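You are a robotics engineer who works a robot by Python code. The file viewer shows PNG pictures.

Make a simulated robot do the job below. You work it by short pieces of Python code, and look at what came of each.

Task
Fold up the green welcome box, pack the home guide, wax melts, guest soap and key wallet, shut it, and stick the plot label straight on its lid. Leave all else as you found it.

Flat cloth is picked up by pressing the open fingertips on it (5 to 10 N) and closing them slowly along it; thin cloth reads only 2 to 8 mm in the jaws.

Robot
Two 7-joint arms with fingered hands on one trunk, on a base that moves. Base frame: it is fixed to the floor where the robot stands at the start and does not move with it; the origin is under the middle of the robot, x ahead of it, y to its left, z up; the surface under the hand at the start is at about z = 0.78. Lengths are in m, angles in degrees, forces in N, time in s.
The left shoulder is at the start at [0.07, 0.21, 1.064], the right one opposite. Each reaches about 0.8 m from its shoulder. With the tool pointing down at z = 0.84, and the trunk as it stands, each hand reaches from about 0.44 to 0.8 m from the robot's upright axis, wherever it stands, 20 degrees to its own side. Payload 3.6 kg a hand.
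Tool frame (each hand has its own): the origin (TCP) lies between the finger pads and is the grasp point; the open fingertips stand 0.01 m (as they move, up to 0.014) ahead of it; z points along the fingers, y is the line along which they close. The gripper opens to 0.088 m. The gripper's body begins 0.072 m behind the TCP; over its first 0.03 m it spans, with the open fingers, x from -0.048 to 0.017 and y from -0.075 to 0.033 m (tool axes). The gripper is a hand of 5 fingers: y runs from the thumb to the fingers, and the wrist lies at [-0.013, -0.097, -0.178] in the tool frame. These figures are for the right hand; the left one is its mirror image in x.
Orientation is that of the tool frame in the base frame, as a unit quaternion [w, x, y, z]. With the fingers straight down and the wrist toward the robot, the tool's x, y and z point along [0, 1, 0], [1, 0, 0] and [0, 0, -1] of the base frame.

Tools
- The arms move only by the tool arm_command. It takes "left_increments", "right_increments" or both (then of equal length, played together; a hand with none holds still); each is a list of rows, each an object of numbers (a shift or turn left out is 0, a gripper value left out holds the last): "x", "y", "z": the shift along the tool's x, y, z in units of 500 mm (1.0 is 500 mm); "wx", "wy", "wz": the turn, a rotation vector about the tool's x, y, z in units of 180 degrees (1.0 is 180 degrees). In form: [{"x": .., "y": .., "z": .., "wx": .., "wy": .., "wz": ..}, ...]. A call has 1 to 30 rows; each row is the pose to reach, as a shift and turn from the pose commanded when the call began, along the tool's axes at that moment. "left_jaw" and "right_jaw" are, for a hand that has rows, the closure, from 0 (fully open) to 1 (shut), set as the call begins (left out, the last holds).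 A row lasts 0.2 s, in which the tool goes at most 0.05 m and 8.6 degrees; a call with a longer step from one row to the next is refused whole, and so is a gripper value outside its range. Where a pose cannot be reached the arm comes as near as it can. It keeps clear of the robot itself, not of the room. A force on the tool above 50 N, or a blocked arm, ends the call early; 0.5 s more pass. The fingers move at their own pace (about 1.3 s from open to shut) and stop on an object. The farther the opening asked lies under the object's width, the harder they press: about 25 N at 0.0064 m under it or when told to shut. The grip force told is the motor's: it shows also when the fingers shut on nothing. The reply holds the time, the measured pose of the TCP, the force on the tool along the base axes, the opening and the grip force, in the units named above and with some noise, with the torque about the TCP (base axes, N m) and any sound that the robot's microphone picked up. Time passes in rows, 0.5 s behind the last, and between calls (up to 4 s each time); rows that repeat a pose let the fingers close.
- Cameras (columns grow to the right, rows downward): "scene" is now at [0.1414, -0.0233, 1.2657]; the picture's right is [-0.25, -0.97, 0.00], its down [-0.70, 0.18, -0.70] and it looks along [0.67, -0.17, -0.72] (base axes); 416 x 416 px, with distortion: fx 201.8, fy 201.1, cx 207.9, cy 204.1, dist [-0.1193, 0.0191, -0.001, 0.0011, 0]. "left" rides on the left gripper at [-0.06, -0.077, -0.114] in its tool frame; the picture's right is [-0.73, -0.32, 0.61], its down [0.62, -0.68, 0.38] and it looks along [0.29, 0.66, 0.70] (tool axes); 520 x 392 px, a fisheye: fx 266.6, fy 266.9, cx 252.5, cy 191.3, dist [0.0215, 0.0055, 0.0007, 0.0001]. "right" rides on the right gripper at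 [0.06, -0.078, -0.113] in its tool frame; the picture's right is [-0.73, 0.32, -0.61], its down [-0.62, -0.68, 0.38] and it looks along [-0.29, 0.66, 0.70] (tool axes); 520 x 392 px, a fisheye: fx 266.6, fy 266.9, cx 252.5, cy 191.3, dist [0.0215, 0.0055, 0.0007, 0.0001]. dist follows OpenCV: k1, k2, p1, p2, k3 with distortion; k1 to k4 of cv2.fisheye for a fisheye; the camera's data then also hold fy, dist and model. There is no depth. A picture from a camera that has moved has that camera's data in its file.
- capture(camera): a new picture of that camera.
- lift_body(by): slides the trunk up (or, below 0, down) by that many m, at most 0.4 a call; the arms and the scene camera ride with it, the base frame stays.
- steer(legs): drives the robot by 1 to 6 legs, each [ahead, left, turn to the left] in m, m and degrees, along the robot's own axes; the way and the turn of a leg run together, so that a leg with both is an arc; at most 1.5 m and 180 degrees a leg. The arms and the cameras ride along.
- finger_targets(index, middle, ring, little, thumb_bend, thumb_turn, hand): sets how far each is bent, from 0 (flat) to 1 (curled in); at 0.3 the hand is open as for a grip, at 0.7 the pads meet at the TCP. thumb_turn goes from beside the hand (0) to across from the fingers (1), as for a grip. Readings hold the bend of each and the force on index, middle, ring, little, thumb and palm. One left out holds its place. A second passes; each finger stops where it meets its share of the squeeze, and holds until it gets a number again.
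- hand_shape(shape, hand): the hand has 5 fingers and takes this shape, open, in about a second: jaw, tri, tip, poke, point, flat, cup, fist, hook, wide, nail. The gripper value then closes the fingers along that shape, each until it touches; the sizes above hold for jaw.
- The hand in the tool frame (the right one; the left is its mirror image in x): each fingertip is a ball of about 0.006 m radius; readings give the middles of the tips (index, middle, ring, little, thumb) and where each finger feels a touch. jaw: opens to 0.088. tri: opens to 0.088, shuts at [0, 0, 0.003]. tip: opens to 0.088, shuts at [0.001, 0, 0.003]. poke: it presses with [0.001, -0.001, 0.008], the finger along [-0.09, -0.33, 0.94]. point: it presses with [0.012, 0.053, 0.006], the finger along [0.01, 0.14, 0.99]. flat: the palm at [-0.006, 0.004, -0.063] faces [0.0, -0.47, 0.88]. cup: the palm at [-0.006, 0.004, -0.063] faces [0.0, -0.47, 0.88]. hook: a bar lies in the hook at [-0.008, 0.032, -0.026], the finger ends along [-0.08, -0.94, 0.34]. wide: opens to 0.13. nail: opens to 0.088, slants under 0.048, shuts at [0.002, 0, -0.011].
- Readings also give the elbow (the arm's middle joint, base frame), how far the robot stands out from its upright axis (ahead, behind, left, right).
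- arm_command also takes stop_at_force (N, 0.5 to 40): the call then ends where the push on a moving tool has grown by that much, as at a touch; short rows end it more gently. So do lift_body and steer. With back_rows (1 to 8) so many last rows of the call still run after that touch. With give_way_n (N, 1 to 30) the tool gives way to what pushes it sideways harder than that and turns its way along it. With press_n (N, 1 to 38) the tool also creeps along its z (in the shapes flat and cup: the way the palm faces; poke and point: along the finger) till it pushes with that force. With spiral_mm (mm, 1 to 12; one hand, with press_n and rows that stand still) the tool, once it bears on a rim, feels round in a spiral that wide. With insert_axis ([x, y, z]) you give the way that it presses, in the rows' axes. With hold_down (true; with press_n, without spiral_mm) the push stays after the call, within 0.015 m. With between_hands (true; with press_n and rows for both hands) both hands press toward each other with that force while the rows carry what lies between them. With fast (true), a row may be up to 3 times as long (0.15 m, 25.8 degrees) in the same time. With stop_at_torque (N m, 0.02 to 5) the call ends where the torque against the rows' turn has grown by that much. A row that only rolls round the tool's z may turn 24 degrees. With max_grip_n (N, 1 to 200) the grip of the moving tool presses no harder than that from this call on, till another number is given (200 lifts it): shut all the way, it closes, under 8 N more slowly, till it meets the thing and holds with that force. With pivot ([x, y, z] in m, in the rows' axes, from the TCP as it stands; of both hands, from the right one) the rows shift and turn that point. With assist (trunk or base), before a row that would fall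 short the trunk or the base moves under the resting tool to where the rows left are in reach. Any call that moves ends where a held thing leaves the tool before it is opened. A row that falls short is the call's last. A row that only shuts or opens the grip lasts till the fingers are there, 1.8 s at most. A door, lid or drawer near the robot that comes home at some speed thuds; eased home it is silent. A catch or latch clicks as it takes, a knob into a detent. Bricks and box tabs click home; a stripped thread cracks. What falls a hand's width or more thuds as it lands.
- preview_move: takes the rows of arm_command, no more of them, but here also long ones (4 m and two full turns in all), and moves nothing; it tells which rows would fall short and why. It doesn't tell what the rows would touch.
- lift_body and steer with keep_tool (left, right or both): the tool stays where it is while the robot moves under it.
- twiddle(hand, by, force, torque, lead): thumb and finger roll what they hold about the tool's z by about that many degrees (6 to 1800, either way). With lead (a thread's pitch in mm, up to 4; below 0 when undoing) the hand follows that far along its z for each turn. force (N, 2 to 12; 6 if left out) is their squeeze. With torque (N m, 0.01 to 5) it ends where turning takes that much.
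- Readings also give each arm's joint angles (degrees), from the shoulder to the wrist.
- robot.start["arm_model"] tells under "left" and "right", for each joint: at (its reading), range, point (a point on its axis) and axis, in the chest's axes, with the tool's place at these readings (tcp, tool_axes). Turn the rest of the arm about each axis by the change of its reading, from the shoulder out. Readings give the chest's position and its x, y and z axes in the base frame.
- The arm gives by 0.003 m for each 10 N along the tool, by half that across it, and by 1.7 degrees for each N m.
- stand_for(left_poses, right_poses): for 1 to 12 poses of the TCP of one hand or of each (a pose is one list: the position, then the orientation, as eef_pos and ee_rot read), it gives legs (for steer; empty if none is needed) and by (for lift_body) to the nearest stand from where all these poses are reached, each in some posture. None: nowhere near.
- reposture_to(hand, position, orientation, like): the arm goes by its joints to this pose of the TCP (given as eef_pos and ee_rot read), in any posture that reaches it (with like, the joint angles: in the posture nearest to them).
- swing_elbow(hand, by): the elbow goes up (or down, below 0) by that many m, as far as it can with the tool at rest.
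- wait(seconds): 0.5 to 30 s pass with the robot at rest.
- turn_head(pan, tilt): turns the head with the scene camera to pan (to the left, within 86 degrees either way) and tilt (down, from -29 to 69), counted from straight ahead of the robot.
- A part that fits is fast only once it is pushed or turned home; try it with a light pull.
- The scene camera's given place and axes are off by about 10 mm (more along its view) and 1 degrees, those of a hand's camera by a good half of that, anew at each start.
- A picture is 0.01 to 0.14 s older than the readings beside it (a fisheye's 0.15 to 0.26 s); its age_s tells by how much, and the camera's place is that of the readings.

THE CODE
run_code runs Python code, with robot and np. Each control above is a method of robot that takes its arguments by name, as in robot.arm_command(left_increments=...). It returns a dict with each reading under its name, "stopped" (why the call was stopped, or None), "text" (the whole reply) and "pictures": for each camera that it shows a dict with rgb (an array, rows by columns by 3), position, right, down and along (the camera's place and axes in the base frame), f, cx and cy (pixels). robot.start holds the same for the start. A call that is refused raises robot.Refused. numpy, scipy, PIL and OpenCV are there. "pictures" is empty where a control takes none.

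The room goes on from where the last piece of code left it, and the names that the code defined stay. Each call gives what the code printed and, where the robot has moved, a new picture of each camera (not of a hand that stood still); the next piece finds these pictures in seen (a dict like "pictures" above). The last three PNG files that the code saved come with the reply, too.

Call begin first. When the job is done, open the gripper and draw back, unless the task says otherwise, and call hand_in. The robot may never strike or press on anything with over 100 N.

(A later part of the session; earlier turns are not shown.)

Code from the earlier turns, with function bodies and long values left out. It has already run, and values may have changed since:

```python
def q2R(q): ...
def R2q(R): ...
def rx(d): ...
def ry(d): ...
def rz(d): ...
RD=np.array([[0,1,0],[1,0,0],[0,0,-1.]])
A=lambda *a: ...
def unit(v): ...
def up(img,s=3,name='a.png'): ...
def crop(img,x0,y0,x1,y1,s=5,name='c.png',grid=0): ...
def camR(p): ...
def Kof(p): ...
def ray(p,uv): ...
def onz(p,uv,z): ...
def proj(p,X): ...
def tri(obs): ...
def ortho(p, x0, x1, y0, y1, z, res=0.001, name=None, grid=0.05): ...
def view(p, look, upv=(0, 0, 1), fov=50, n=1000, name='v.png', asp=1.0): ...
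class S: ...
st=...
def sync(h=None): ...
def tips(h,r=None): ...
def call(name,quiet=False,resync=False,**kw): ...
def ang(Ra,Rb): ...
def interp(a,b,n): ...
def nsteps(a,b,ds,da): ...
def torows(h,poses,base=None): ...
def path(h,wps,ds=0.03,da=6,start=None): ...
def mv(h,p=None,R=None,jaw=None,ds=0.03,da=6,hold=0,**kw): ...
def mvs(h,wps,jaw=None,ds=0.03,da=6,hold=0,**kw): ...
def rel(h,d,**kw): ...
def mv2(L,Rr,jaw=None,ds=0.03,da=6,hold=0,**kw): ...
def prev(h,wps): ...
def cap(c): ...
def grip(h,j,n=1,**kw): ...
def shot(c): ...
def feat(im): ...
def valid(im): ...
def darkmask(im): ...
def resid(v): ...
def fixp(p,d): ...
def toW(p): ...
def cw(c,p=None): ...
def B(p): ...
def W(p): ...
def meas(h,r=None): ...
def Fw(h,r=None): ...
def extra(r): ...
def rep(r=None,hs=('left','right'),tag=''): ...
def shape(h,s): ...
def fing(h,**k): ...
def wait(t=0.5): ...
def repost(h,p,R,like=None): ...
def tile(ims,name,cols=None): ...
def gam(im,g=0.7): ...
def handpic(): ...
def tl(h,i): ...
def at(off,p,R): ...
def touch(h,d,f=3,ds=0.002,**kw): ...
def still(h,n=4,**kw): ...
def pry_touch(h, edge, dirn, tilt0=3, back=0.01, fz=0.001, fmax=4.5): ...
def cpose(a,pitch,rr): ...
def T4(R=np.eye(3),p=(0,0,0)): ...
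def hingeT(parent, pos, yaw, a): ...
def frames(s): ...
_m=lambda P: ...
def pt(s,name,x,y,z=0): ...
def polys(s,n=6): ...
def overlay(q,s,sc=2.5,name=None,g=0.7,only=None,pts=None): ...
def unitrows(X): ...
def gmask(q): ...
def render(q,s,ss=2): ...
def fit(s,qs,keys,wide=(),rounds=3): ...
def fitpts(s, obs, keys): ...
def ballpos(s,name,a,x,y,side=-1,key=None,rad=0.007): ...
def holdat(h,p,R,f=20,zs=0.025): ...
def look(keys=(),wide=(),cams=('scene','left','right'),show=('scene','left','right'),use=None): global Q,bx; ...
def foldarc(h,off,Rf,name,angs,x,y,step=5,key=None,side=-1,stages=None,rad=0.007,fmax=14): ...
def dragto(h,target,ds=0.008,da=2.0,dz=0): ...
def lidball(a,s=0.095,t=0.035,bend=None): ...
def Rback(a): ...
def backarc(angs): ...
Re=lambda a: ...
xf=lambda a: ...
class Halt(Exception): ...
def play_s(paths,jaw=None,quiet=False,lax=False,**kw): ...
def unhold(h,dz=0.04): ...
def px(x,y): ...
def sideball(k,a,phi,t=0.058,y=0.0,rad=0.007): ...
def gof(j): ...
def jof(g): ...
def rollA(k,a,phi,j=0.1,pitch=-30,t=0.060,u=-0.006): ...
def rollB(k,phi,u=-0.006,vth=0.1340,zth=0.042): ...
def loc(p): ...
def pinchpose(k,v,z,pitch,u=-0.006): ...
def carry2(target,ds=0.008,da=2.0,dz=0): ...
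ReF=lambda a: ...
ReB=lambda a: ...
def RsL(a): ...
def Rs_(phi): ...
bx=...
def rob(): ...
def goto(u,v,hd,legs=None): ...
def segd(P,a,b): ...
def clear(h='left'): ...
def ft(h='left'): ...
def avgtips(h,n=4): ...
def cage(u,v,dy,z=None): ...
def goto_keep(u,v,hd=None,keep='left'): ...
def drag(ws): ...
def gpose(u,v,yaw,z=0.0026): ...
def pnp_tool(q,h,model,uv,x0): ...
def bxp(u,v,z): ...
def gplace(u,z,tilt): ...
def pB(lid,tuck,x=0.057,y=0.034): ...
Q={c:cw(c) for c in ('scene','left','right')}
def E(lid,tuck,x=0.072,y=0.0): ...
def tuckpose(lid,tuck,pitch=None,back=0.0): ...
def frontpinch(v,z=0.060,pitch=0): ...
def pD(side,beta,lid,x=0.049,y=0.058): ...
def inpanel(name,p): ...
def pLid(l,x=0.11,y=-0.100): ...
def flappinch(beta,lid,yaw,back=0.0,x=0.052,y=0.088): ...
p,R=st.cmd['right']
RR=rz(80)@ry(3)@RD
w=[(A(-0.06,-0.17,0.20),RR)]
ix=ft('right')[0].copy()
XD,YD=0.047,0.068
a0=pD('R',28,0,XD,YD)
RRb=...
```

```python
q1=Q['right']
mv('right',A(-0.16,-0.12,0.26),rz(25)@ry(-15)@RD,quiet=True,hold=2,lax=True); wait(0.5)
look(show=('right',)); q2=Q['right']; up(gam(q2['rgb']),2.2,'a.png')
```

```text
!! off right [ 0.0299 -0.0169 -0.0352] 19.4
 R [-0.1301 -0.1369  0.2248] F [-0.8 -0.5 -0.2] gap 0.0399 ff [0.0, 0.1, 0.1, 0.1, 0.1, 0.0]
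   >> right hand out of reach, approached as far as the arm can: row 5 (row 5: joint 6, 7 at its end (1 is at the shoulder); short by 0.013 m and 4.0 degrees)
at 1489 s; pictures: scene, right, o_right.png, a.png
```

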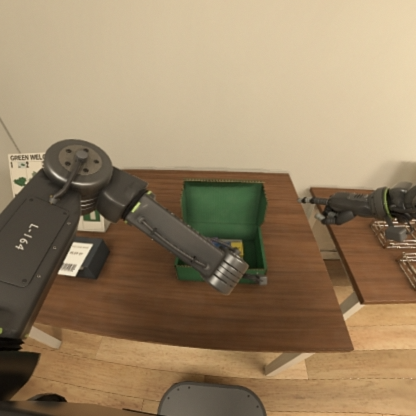

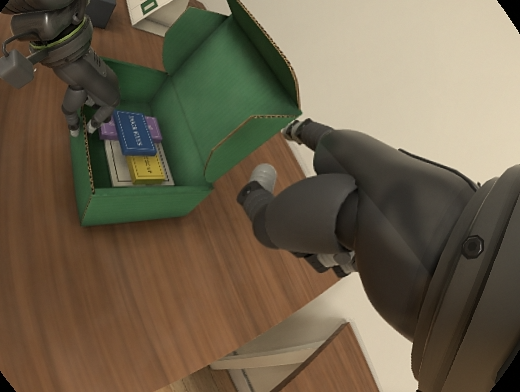

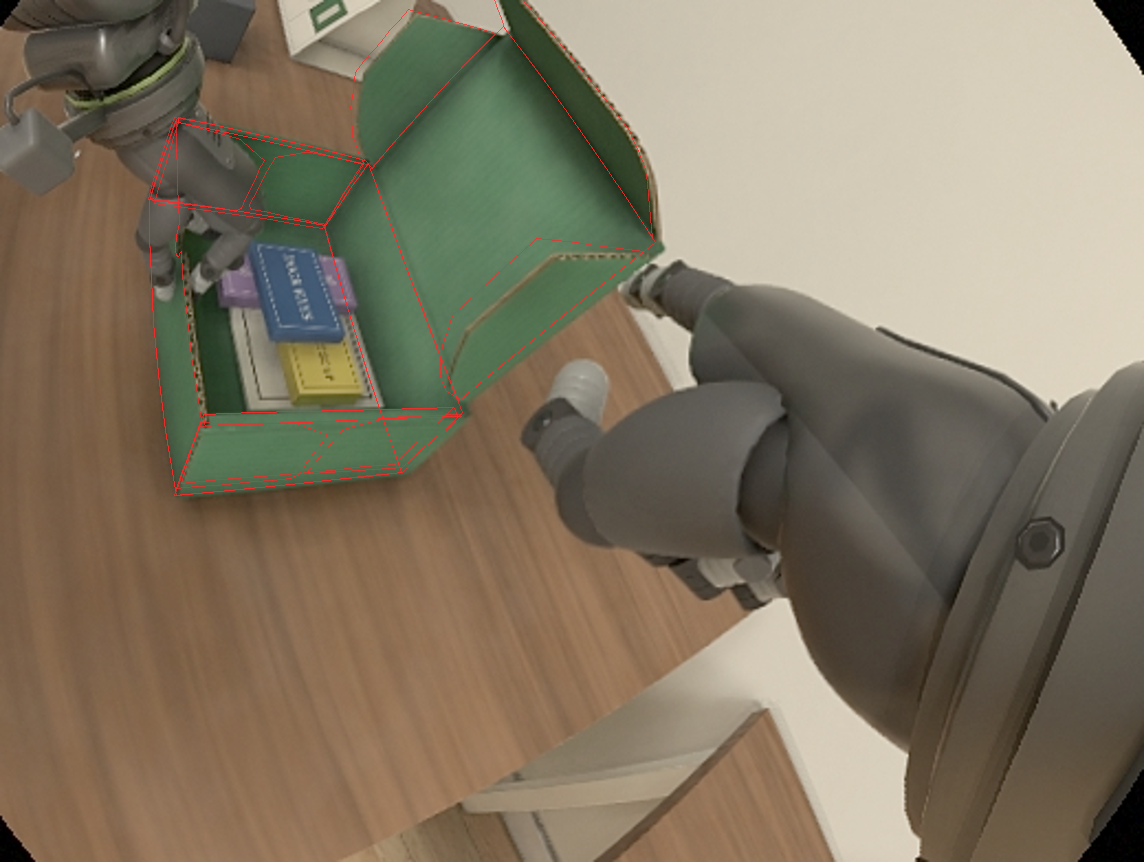

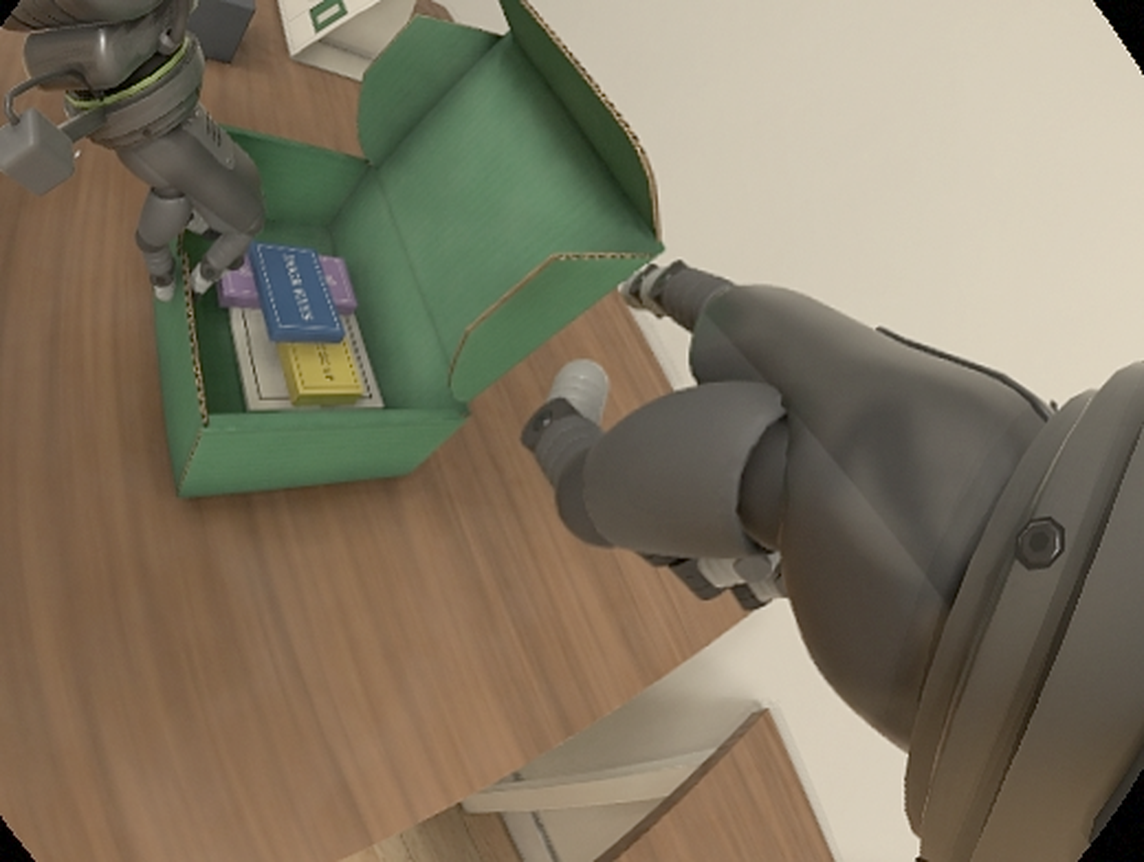

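```python
obs=[(q1,'dR',0.069,0.130,px(682,143)),(q2,'dR',0.069,0.130,px(558,256)),(q1,'dR',0.069,0.071,px(567,222)),(q2,'dR',0.069,0.071,px(467,331)),
(q1,'lid',0.160,-0.1135,px(816,186)),(q2,'lid',0.160,-0.1135,px(664,246)),(q2,'dL',0.069,-0.130,px(415,15)),(q2,'dL',0.069,-0.071,px(363,76)),(q2,'sR',0,0.082,px(181,497)),(q2,'sR',0,-0.082,px(411,472)),(q1,'sR',0,0.082,px(226,350)),(q1,'sR',0,-0.082,px(484,410))]
obs2=[(o[0],o[1],o[2],-o[3] if o[1]=='sR' and False else o[3],o[4]) for o in obs]
print(pt(bx,'sR',0,0.082),pt(bx,'sR',0,-0.082))
if pt(bx,'sR',0,0.082)[0]>pt(bx,'sR',0,-0.082)[0]: obs=[(o[0],o[1],o[2],-o[3] if o[1]=='sR' else o[3],o[4]) for o in obs]
b2=fitpts(bx,obs,['u','v','lid','back','dR','dL'])
qs=Q['scene']; vv=view(qs,bxp(0.04,0,0.14),fov=45,n=1000,asp=0.7,name=None); overlay(vv,b2,1.1,name='o_scene.png',g=0.8,only=('sL','sR','iL','iR','lid')); up(gam(vv['rgb'],0.8),1.1,'a.png')
```

```text
[ 0.0014 -0.0187  0.001 ] [-0.1626 -0.0193  0.001 ]
{'u': -0.0771, 'v': 0.1048, 'lid': -7.9657, 'back': 88.8855, 'dR': 83.2827, 'dL': 94.9809} res [ 0.4  1.1 -1.4 -0.8  0.5  1.1 -0.5 -0.7 -0.8  1.2 -1.7  0.   1.1 -0.3 -0.5 -0.1 -0.3 -0.7 -2.   0.2  1.   0.8  0.2  0.9]
at 1489 s; pictures: o_scene.png, a.png
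```

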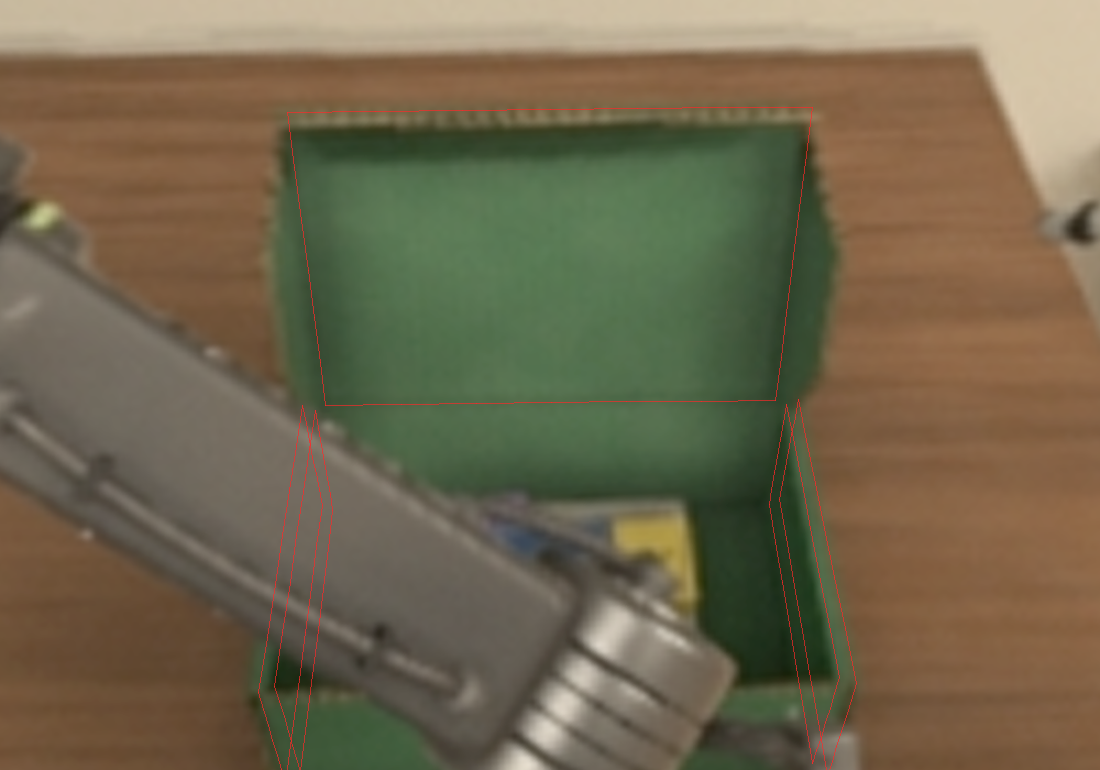

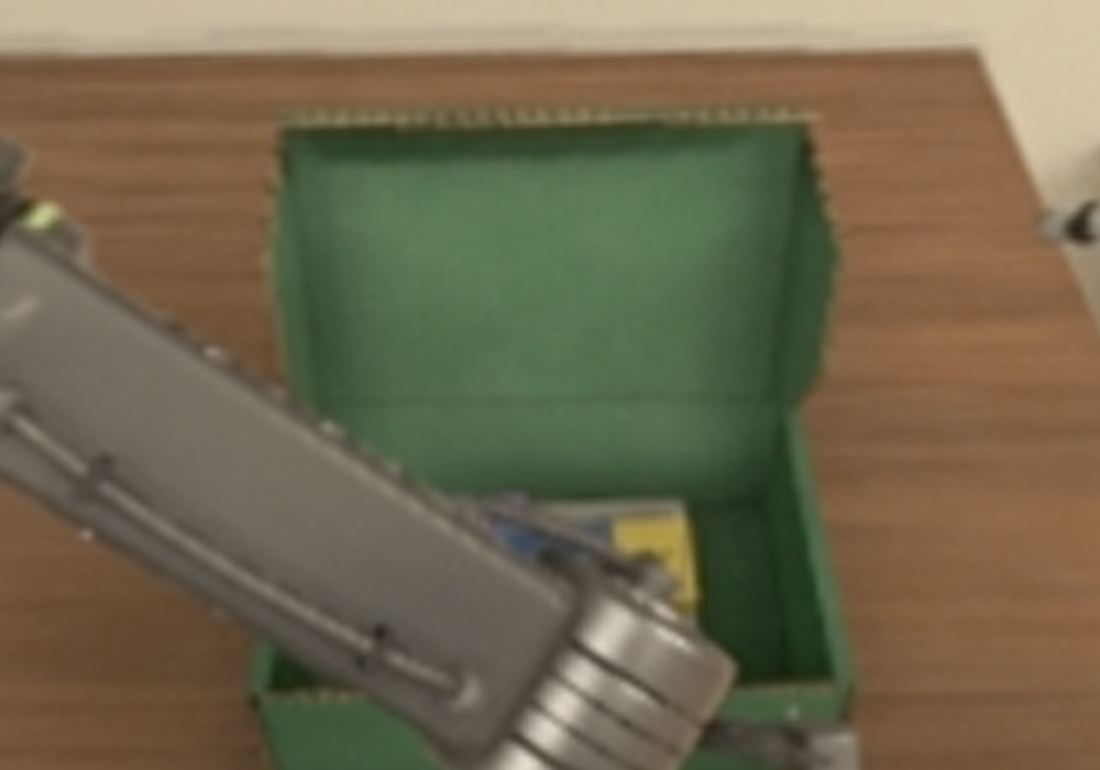

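```python
bx.update(u=-0.079,v=0.1055,lid=-6,back=88,dR=84,dL=93)
sync('right')
mvs('right',[at(ix,pD('R',70,-5,0.046,0.078)+[-0.02,-0.04,0.02],RRb),at(ix,pD('R',72,-5,0.046,0.078),RRb)],ds=0.015,quiet=True)
mvs('right',[at(ix,pD('R',b,l,0.046,0.078),RRb) for b,l in [(90,-5),(105,-5),(120,-6),(133,-8)]],ds=0.005,hold=2,stop_at_force=6); rep()
mvs('right',[at(ix,pD('R',b,-6,0.046,0.078),RRb) for b in (112,92,72)]+[at(ix,pD('R',70,-5,0.046,0.078)+[-0.03,-0.05,0.03],RRb)],ds=0.006,hold=2,quiet=True); wait(0.5)
bx.update(dR=88); look(keys=('lid',),use=('scene','right'),show=('right',))
vv=view(Q['scene'],bxp(0.04,0,0.14),fov=45,n=1000,asp=0.7,name=None); overlay(vv,bx,1.1,name='o_scene.png',g=0.8,only=('sL','sR','iL','iR','lid'))
```

```text
!! off right [ 0.001  -0.003   0.0005] 4.2
 R [-0.0573 -0.1066  0.1425] F [ 0.3 -0.7  0.9] gap 0.0399 ff [0.0, 0.0, 0.1, 0.0, 0.0, 0.0]
Traceback (most recent call last):
  File "code183", line 3, in <module>
    mvs('right',[at(ix,pD('R',70,-5,0.046,0.078)+[-0.02,-0.04,0.02],RRb),at(ix,pD('R',72,-5,0.046,0.078),RRb)],ds=0.015,quiet=True)
    ~~~^^^^^^^^^^^^^^^^^^^^^^^^^^^^^^^^^^^^^^^^^^^^^^^^^^^^^^^^^^^^^^^^^^^^^^^^^^^^^^^^^^^^^^^^^^^^^^^^^^^^^^^^^^^^^^^^^^^^^^^^^^^^
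Halt: move did not go as planned
at 1491 s; pictures: scene, right
```

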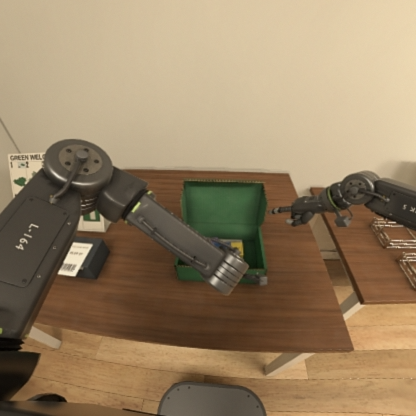

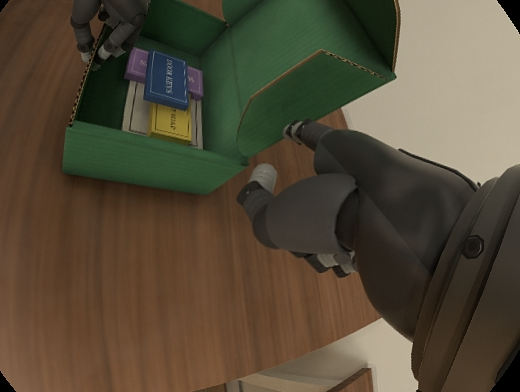

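```python
wait(0.5); sync('right'); print(st.r['right_joint angles'],W(st.r['chest position']))
RRb=rz(66)@ry(0)@RD
mv('right',*at(ix,pD('R',72,-5,0.046,0.078),RRb),ds=0.01,hold=2,quiet=True)
mvs('right',[at(ix,pD('R',b,l,0.046,0.078),RRb) for b,l in [(90,-5),(105,-5),(120,-6),(133,-8)]],ds=0.005,hold=2,stop_at_force=6); rep()
mvs('right',[at(ix,pD('R',b,-6,0.046,0.078),RRb) for b in (112,92,72)]+[at(ix,pD('R',70,-5,0.046,0.078)+[-0.03,-0.05,0.03],RRb)],ds=0.006,hold=2,quiet=True); wait(0.5)
bx.update(dR=88); look(keys=('lid',),use=('scene','right'),show=('right',))
vv=view(Q['scene'],bxp(0.04,0,0.14),fov=45,n=1000,asp=0.7,name=None); overlay(vv,bx,1.1,name='o_scene.png',g=0.8,only=('sL','sR','iL','iR','lid'))
```

```text
[94.6, 58.1, -103.1, 98.0, -76.9, 46.0, 156.6] [-0.5982  0.11    0.363 ]
 L [-0.1599  0.0874  0.0548] F [-0.6  1.3  9.1] gap 0.0 ff [18.8, 8.9, 0.0, 0.1, 27.3, 0.0]
 R [-0.0422 -0.0618  0.1443] F [-1.8 -1.7 -0.8] gap 0.0386 ff [2.0, 0.0, 0.0, 0.0, 0.1, 0.0]
fit 3587 {'lid': -5.2}
at 1501 s; pictures: scene, right, o_right.png, o_scene.png
```

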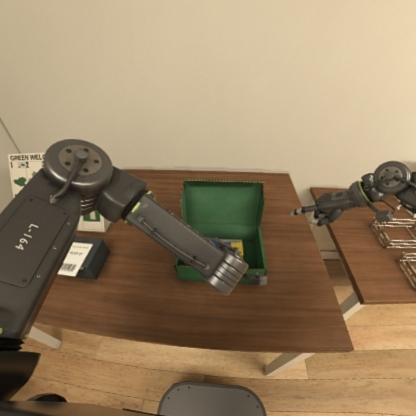

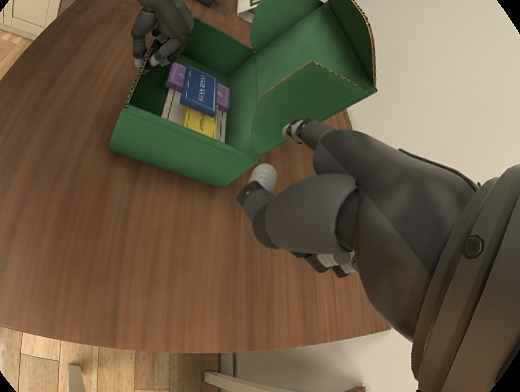

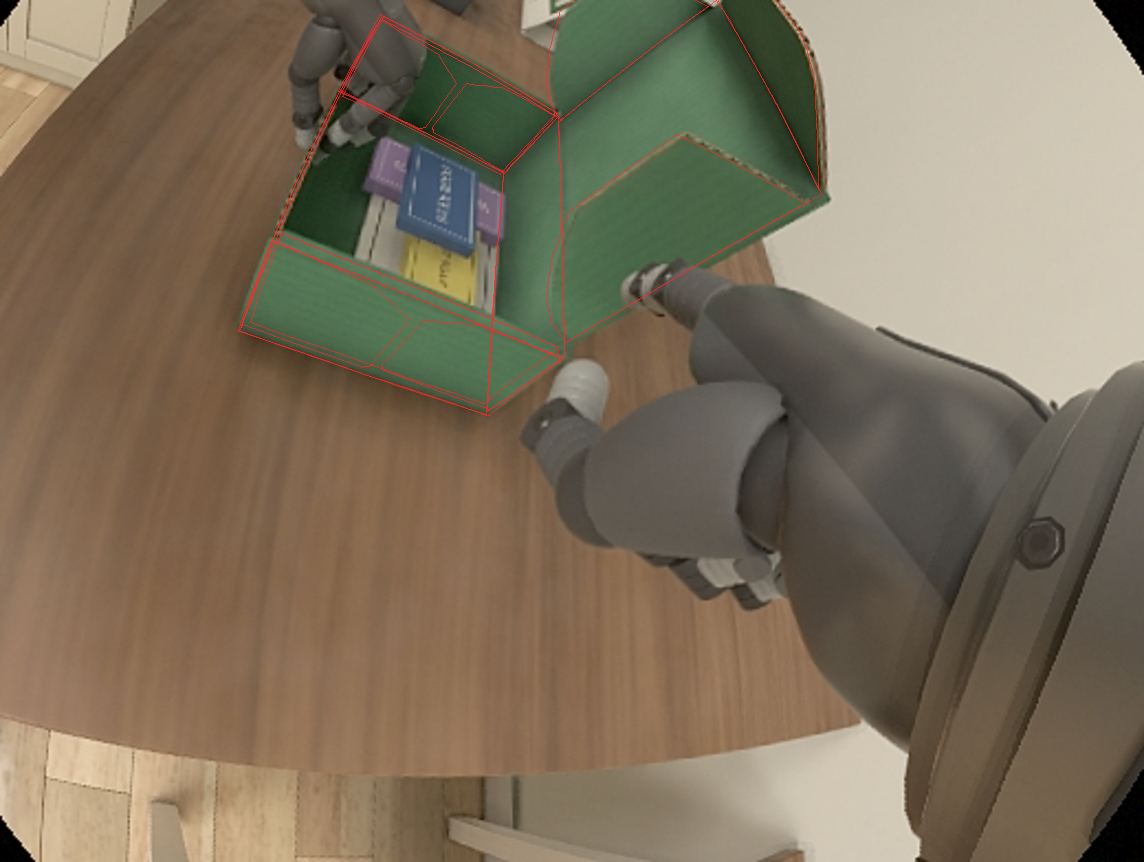

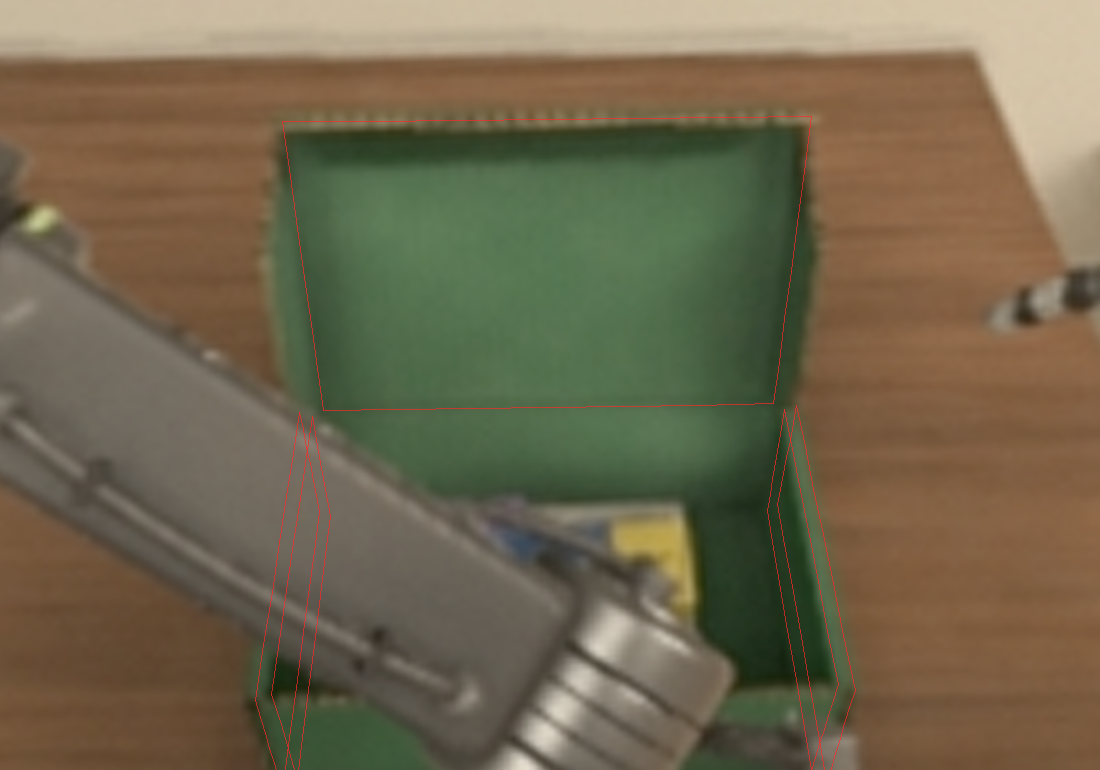

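```python
import inspect
print(bx)
print(rob())
for h in ['left','right']:
    print(h, meas(h)[0] if isinstance(meas(h),tuple) else meas(h))
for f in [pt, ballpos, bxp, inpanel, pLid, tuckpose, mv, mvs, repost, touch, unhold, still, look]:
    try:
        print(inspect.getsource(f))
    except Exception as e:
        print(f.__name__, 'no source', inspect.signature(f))
```

```text
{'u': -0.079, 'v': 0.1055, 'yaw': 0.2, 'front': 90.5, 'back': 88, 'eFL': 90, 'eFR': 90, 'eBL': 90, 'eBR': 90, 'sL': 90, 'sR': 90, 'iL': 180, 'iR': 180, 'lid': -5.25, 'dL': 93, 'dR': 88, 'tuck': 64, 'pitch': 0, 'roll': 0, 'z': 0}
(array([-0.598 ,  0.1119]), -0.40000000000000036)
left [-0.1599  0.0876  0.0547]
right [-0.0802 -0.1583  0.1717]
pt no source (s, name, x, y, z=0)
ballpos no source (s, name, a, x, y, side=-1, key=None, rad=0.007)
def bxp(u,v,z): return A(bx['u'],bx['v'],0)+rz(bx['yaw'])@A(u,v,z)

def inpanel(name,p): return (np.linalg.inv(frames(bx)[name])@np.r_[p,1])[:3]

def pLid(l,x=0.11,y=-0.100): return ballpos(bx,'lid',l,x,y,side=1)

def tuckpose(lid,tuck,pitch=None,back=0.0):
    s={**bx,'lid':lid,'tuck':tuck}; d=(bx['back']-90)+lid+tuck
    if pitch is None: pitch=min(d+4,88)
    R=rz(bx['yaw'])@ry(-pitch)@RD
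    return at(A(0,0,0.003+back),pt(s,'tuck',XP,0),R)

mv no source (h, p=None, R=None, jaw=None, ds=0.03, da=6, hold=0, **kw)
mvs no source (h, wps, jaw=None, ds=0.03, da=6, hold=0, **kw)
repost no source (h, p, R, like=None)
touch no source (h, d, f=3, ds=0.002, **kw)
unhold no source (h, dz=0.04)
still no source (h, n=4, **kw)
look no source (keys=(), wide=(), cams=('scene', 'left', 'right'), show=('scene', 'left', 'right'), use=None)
at 1501 s; pictures: none, as the robot has not moved
```

```python
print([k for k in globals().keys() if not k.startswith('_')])
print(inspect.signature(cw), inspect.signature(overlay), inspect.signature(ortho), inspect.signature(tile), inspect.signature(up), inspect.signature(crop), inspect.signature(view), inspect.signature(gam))
from PIL import Image
for c in ['scene','left','right']:
    r=robot.capture(camera=c)
    p=r['pictures'][c]
    im=Image.fromarray(p['rgb']); im=im.resize((im.width*2,im.height*2),Image.LANCZOS); im.save(f'/tmp/c_{c}.png')
```

```text
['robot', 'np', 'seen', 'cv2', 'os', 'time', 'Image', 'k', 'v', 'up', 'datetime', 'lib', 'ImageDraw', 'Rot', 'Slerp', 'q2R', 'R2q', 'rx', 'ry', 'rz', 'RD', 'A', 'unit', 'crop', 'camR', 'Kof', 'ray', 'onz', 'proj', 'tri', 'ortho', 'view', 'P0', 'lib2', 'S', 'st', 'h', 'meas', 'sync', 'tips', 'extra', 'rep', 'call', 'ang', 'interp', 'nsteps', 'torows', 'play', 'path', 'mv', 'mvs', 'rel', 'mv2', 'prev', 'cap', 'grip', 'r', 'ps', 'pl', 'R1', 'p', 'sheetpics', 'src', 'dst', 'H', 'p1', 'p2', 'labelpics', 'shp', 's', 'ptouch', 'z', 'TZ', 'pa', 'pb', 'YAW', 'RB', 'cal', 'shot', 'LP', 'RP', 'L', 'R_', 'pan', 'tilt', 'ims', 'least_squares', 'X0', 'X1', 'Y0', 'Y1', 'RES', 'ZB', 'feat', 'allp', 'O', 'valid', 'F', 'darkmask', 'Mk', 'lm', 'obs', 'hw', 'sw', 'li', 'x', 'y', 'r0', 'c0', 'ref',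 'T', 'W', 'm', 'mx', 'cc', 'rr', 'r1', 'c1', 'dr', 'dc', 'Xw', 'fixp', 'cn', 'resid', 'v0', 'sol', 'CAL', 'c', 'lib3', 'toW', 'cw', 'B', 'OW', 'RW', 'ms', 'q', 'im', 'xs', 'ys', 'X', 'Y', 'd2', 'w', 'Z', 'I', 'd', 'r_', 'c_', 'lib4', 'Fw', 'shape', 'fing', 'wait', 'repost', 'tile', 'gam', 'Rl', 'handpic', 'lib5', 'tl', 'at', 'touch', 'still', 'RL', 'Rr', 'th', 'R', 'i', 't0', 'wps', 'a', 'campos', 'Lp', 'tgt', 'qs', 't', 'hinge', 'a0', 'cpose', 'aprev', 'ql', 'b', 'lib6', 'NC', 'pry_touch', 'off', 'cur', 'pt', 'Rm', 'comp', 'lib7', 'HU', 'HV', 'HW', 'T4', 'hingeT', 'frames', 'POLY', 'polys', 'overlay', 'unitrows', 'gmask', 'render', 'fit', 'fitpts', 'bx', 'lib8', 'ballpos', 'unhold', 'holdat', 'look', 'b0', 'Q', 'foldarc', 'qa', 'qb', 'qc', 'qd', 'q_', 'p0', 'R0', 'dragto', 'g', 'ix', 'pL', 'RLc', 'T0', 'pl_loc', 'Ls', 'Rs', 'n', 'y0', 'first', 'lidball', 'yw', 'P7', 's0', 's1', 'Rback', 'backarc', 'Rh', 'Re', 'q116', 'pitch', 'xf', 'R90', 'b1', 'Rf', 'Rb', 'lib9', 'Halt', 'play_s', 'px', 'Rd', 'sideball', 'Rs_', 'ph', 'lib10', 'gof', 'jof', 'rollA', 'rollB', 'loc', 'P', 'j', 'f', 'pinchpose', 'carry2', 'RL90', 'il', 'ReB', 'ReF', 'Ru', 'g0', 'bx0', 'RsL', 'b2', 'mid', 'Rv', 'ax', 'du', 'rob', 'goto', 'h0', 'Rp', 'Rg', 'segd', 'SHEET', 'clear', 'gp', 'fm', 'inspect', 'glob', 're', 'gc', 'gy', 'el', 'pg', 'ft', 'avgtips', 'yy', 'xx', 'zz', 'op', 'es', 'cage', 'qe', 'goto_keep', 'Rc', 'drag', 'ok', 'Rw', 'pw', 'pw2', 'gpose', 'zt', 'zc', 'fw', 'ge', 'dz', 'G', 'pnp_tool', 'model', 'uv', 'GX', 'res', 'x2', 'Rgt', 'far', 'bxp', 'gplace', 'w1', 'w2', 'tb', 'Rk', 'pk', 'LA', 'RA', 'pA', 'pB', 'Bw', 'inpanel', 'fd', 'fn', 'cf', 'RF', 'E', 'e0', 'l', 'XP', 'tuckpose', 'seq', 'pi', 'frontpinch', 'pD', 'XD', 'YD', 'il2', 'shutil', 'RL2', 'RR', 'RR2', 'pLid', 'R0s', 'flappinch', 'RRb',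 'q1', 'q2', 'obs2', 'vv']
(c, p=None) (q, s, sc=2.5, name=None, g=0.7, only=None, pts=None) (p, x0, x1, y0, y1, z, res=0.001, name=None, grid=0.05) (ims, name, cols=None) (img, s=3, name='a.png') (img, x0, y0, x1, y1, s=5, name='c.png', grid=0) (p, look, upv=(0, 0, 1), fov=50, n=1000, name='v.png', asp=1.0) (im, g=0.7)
at 1501 s; pictures: c_scene.png, c_left.png, c_right.png
```

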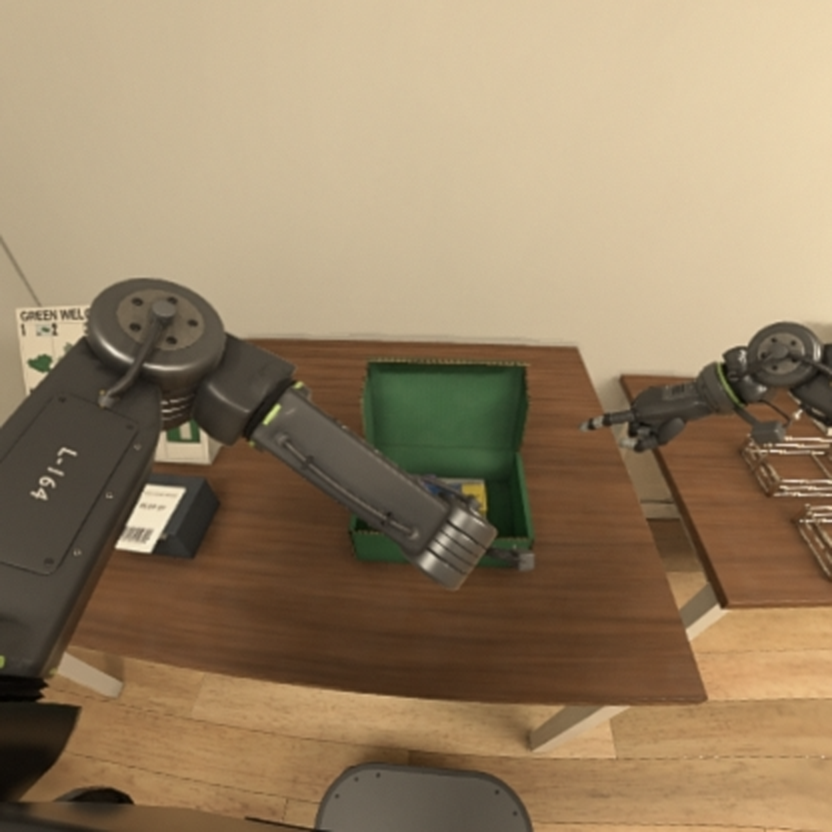

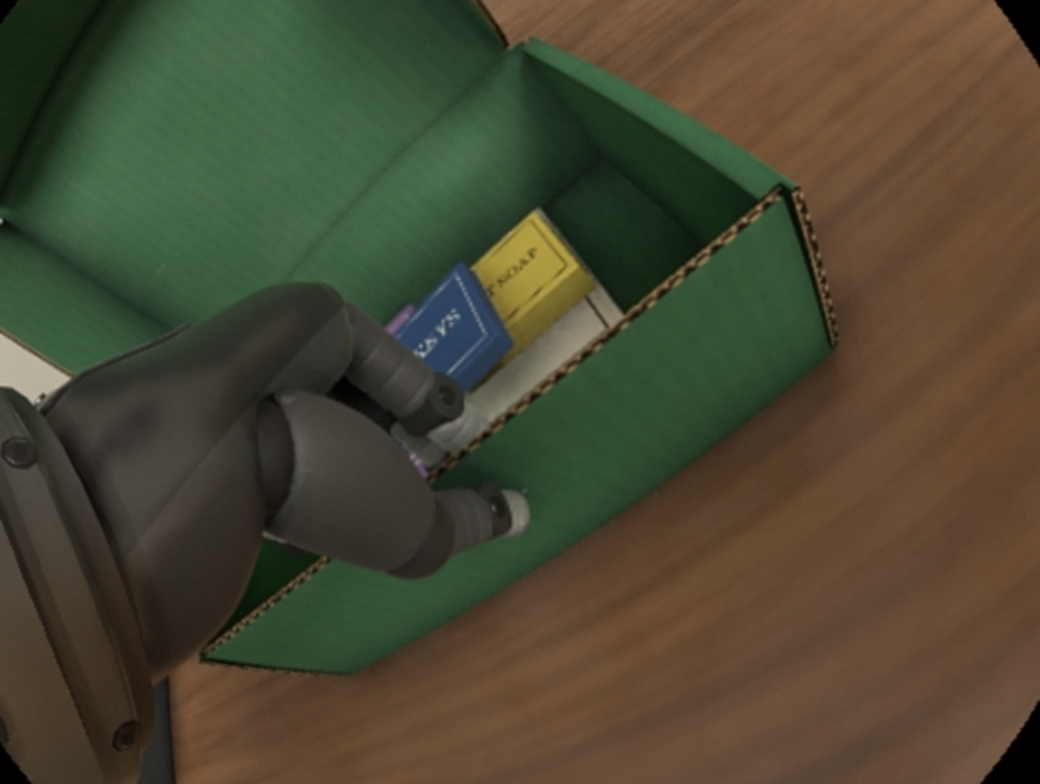

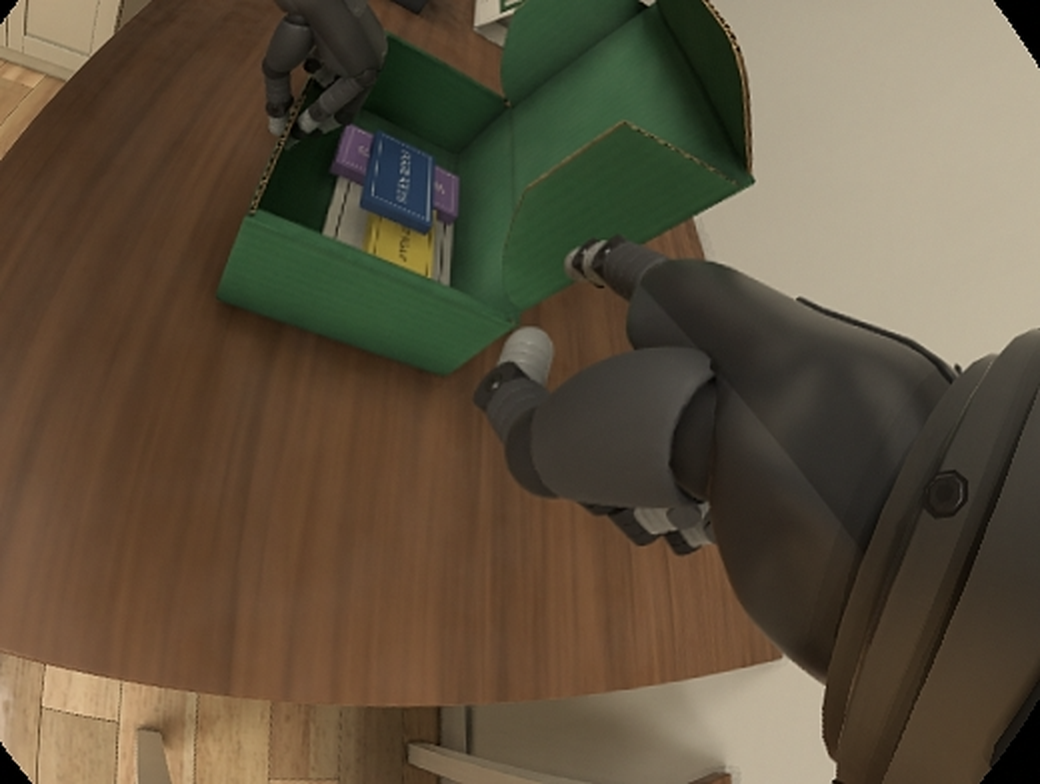

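```python
h='left'
sync(h); mv(h,st.cmd[h][0]+A(0,0,0.002),lax=True,quiet=True); grip(h,0.6,3); unhold(h,0.06)
rel('left',[-0.05,0.03,0.05])
sync('right'); rel('right',[-0.06,-0.06,0.10])
print(st.r['right_joints'] if 'right_joints' in st.r else [k for k in st.r])
clear('left'); clear('right')
```

```text
L [-0.1599  0.0877  0.0551] F [-0.5  0.4  0.9] gap 0.0357 ff [0.0, 0.0, 0.1, 0.0, 0.1, 0.1]
 L [-0.2102  0.1191  0.1627] F [-0.9 -0.3 -0.5] gap 0.0357 ff [0.1, 0.0, 0.1, 0.0, 0.1, 0.0]
 R [-0.1388 -0.2188  0.2721] F [0.4 0.2 0. ] gap 0.0397 ff [0.1, 0.1, 0.0, 0.0, 0.0, 0.0]
['stopped', 'text', 'clock', 'left_eef_pos', 'left_ee_rot', 'left_ft_force', 'left_wrist_torque', 'left_finger_gap', 'left_grip_force', 'left_shape', 'left_bend', 'left_finger forces', 'left_fingertips', 'left_joint angles', 'left_elbow', 'right_eef_pos', 'right_ee_rot', 'right_ft_force', 'right_wrist_torque', 'right_finger_gap', 'right_grip_force', 'right_shape', 'right_bend', 'right_finger forces', 'right_fingertips', 'right_joint angles', 'right_elbow', "right joints allow a turn about the tool's z of", 'trunk travel left (down, up)', 'robot x, y, heading', 'stands out', 'chest position', 'chest axes', 'head pan, tilt', 'pictures']
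elbow [-0.2596  0.3642  0.5113] wrist [-0.3066  0.1309  0.3411] fore-sheet 0.499 fore-box 0.278 cam-box 0.234
elbow [-0.4412 -0.3965  0.3854] wrist [-0.1663 -0.3119  0.4505] fore-sheet 0.927 fore-box 0.384 cam-box 0.349
at 1509 s; pictures: scene, right, left
```

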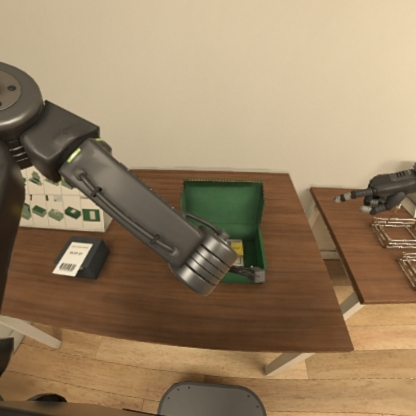

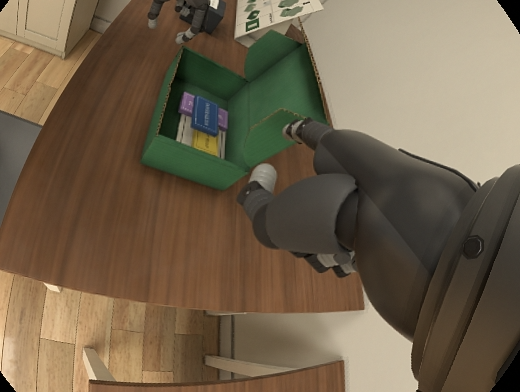

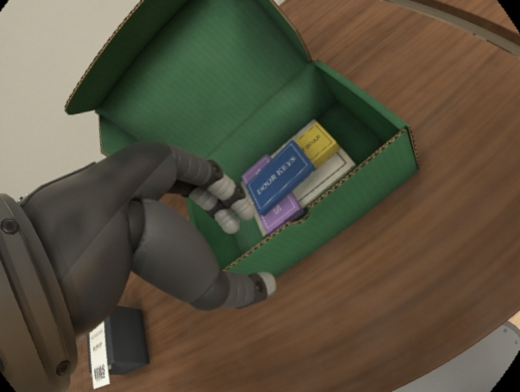

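```python
wait(0.5)
look(keys=('u','v','yaw','lid','tuck','dL','dR'),use=('left','right'),show=('left','right'))
goto(-0.80,0.05,rob()[1])
call('turn_head',pan=-35,tilt=55); wait(0.5)
q=cw('scene'); up(gam(q['rgb']),2.4,'right_side.png')
print(st.r['right_joint angles'],st.r['left_joint angles'],st.r['stands out'])
```

```text
fit 6010 {'u': -0.0803, 'v': 0.1037, 'yaw': 0.0, 'lid': -6.5, 'tuck': 68.5, 'dL': 91.0, 'dR': 95.0}
robot (array([-0.7979,  0.0487]), -0.5)
[102.8, 77.8, -88.7, 100.5, -59.9, 75.8, 136.9] [122.4, 13.1, -121.2, 133.7, 63.8, -71.1, 126.8] [0.518, 0.267, 0.331, 0.567]
at 1514 s; pictures: scene, right, left, o_left.png, o_right.png, right_side.png
```

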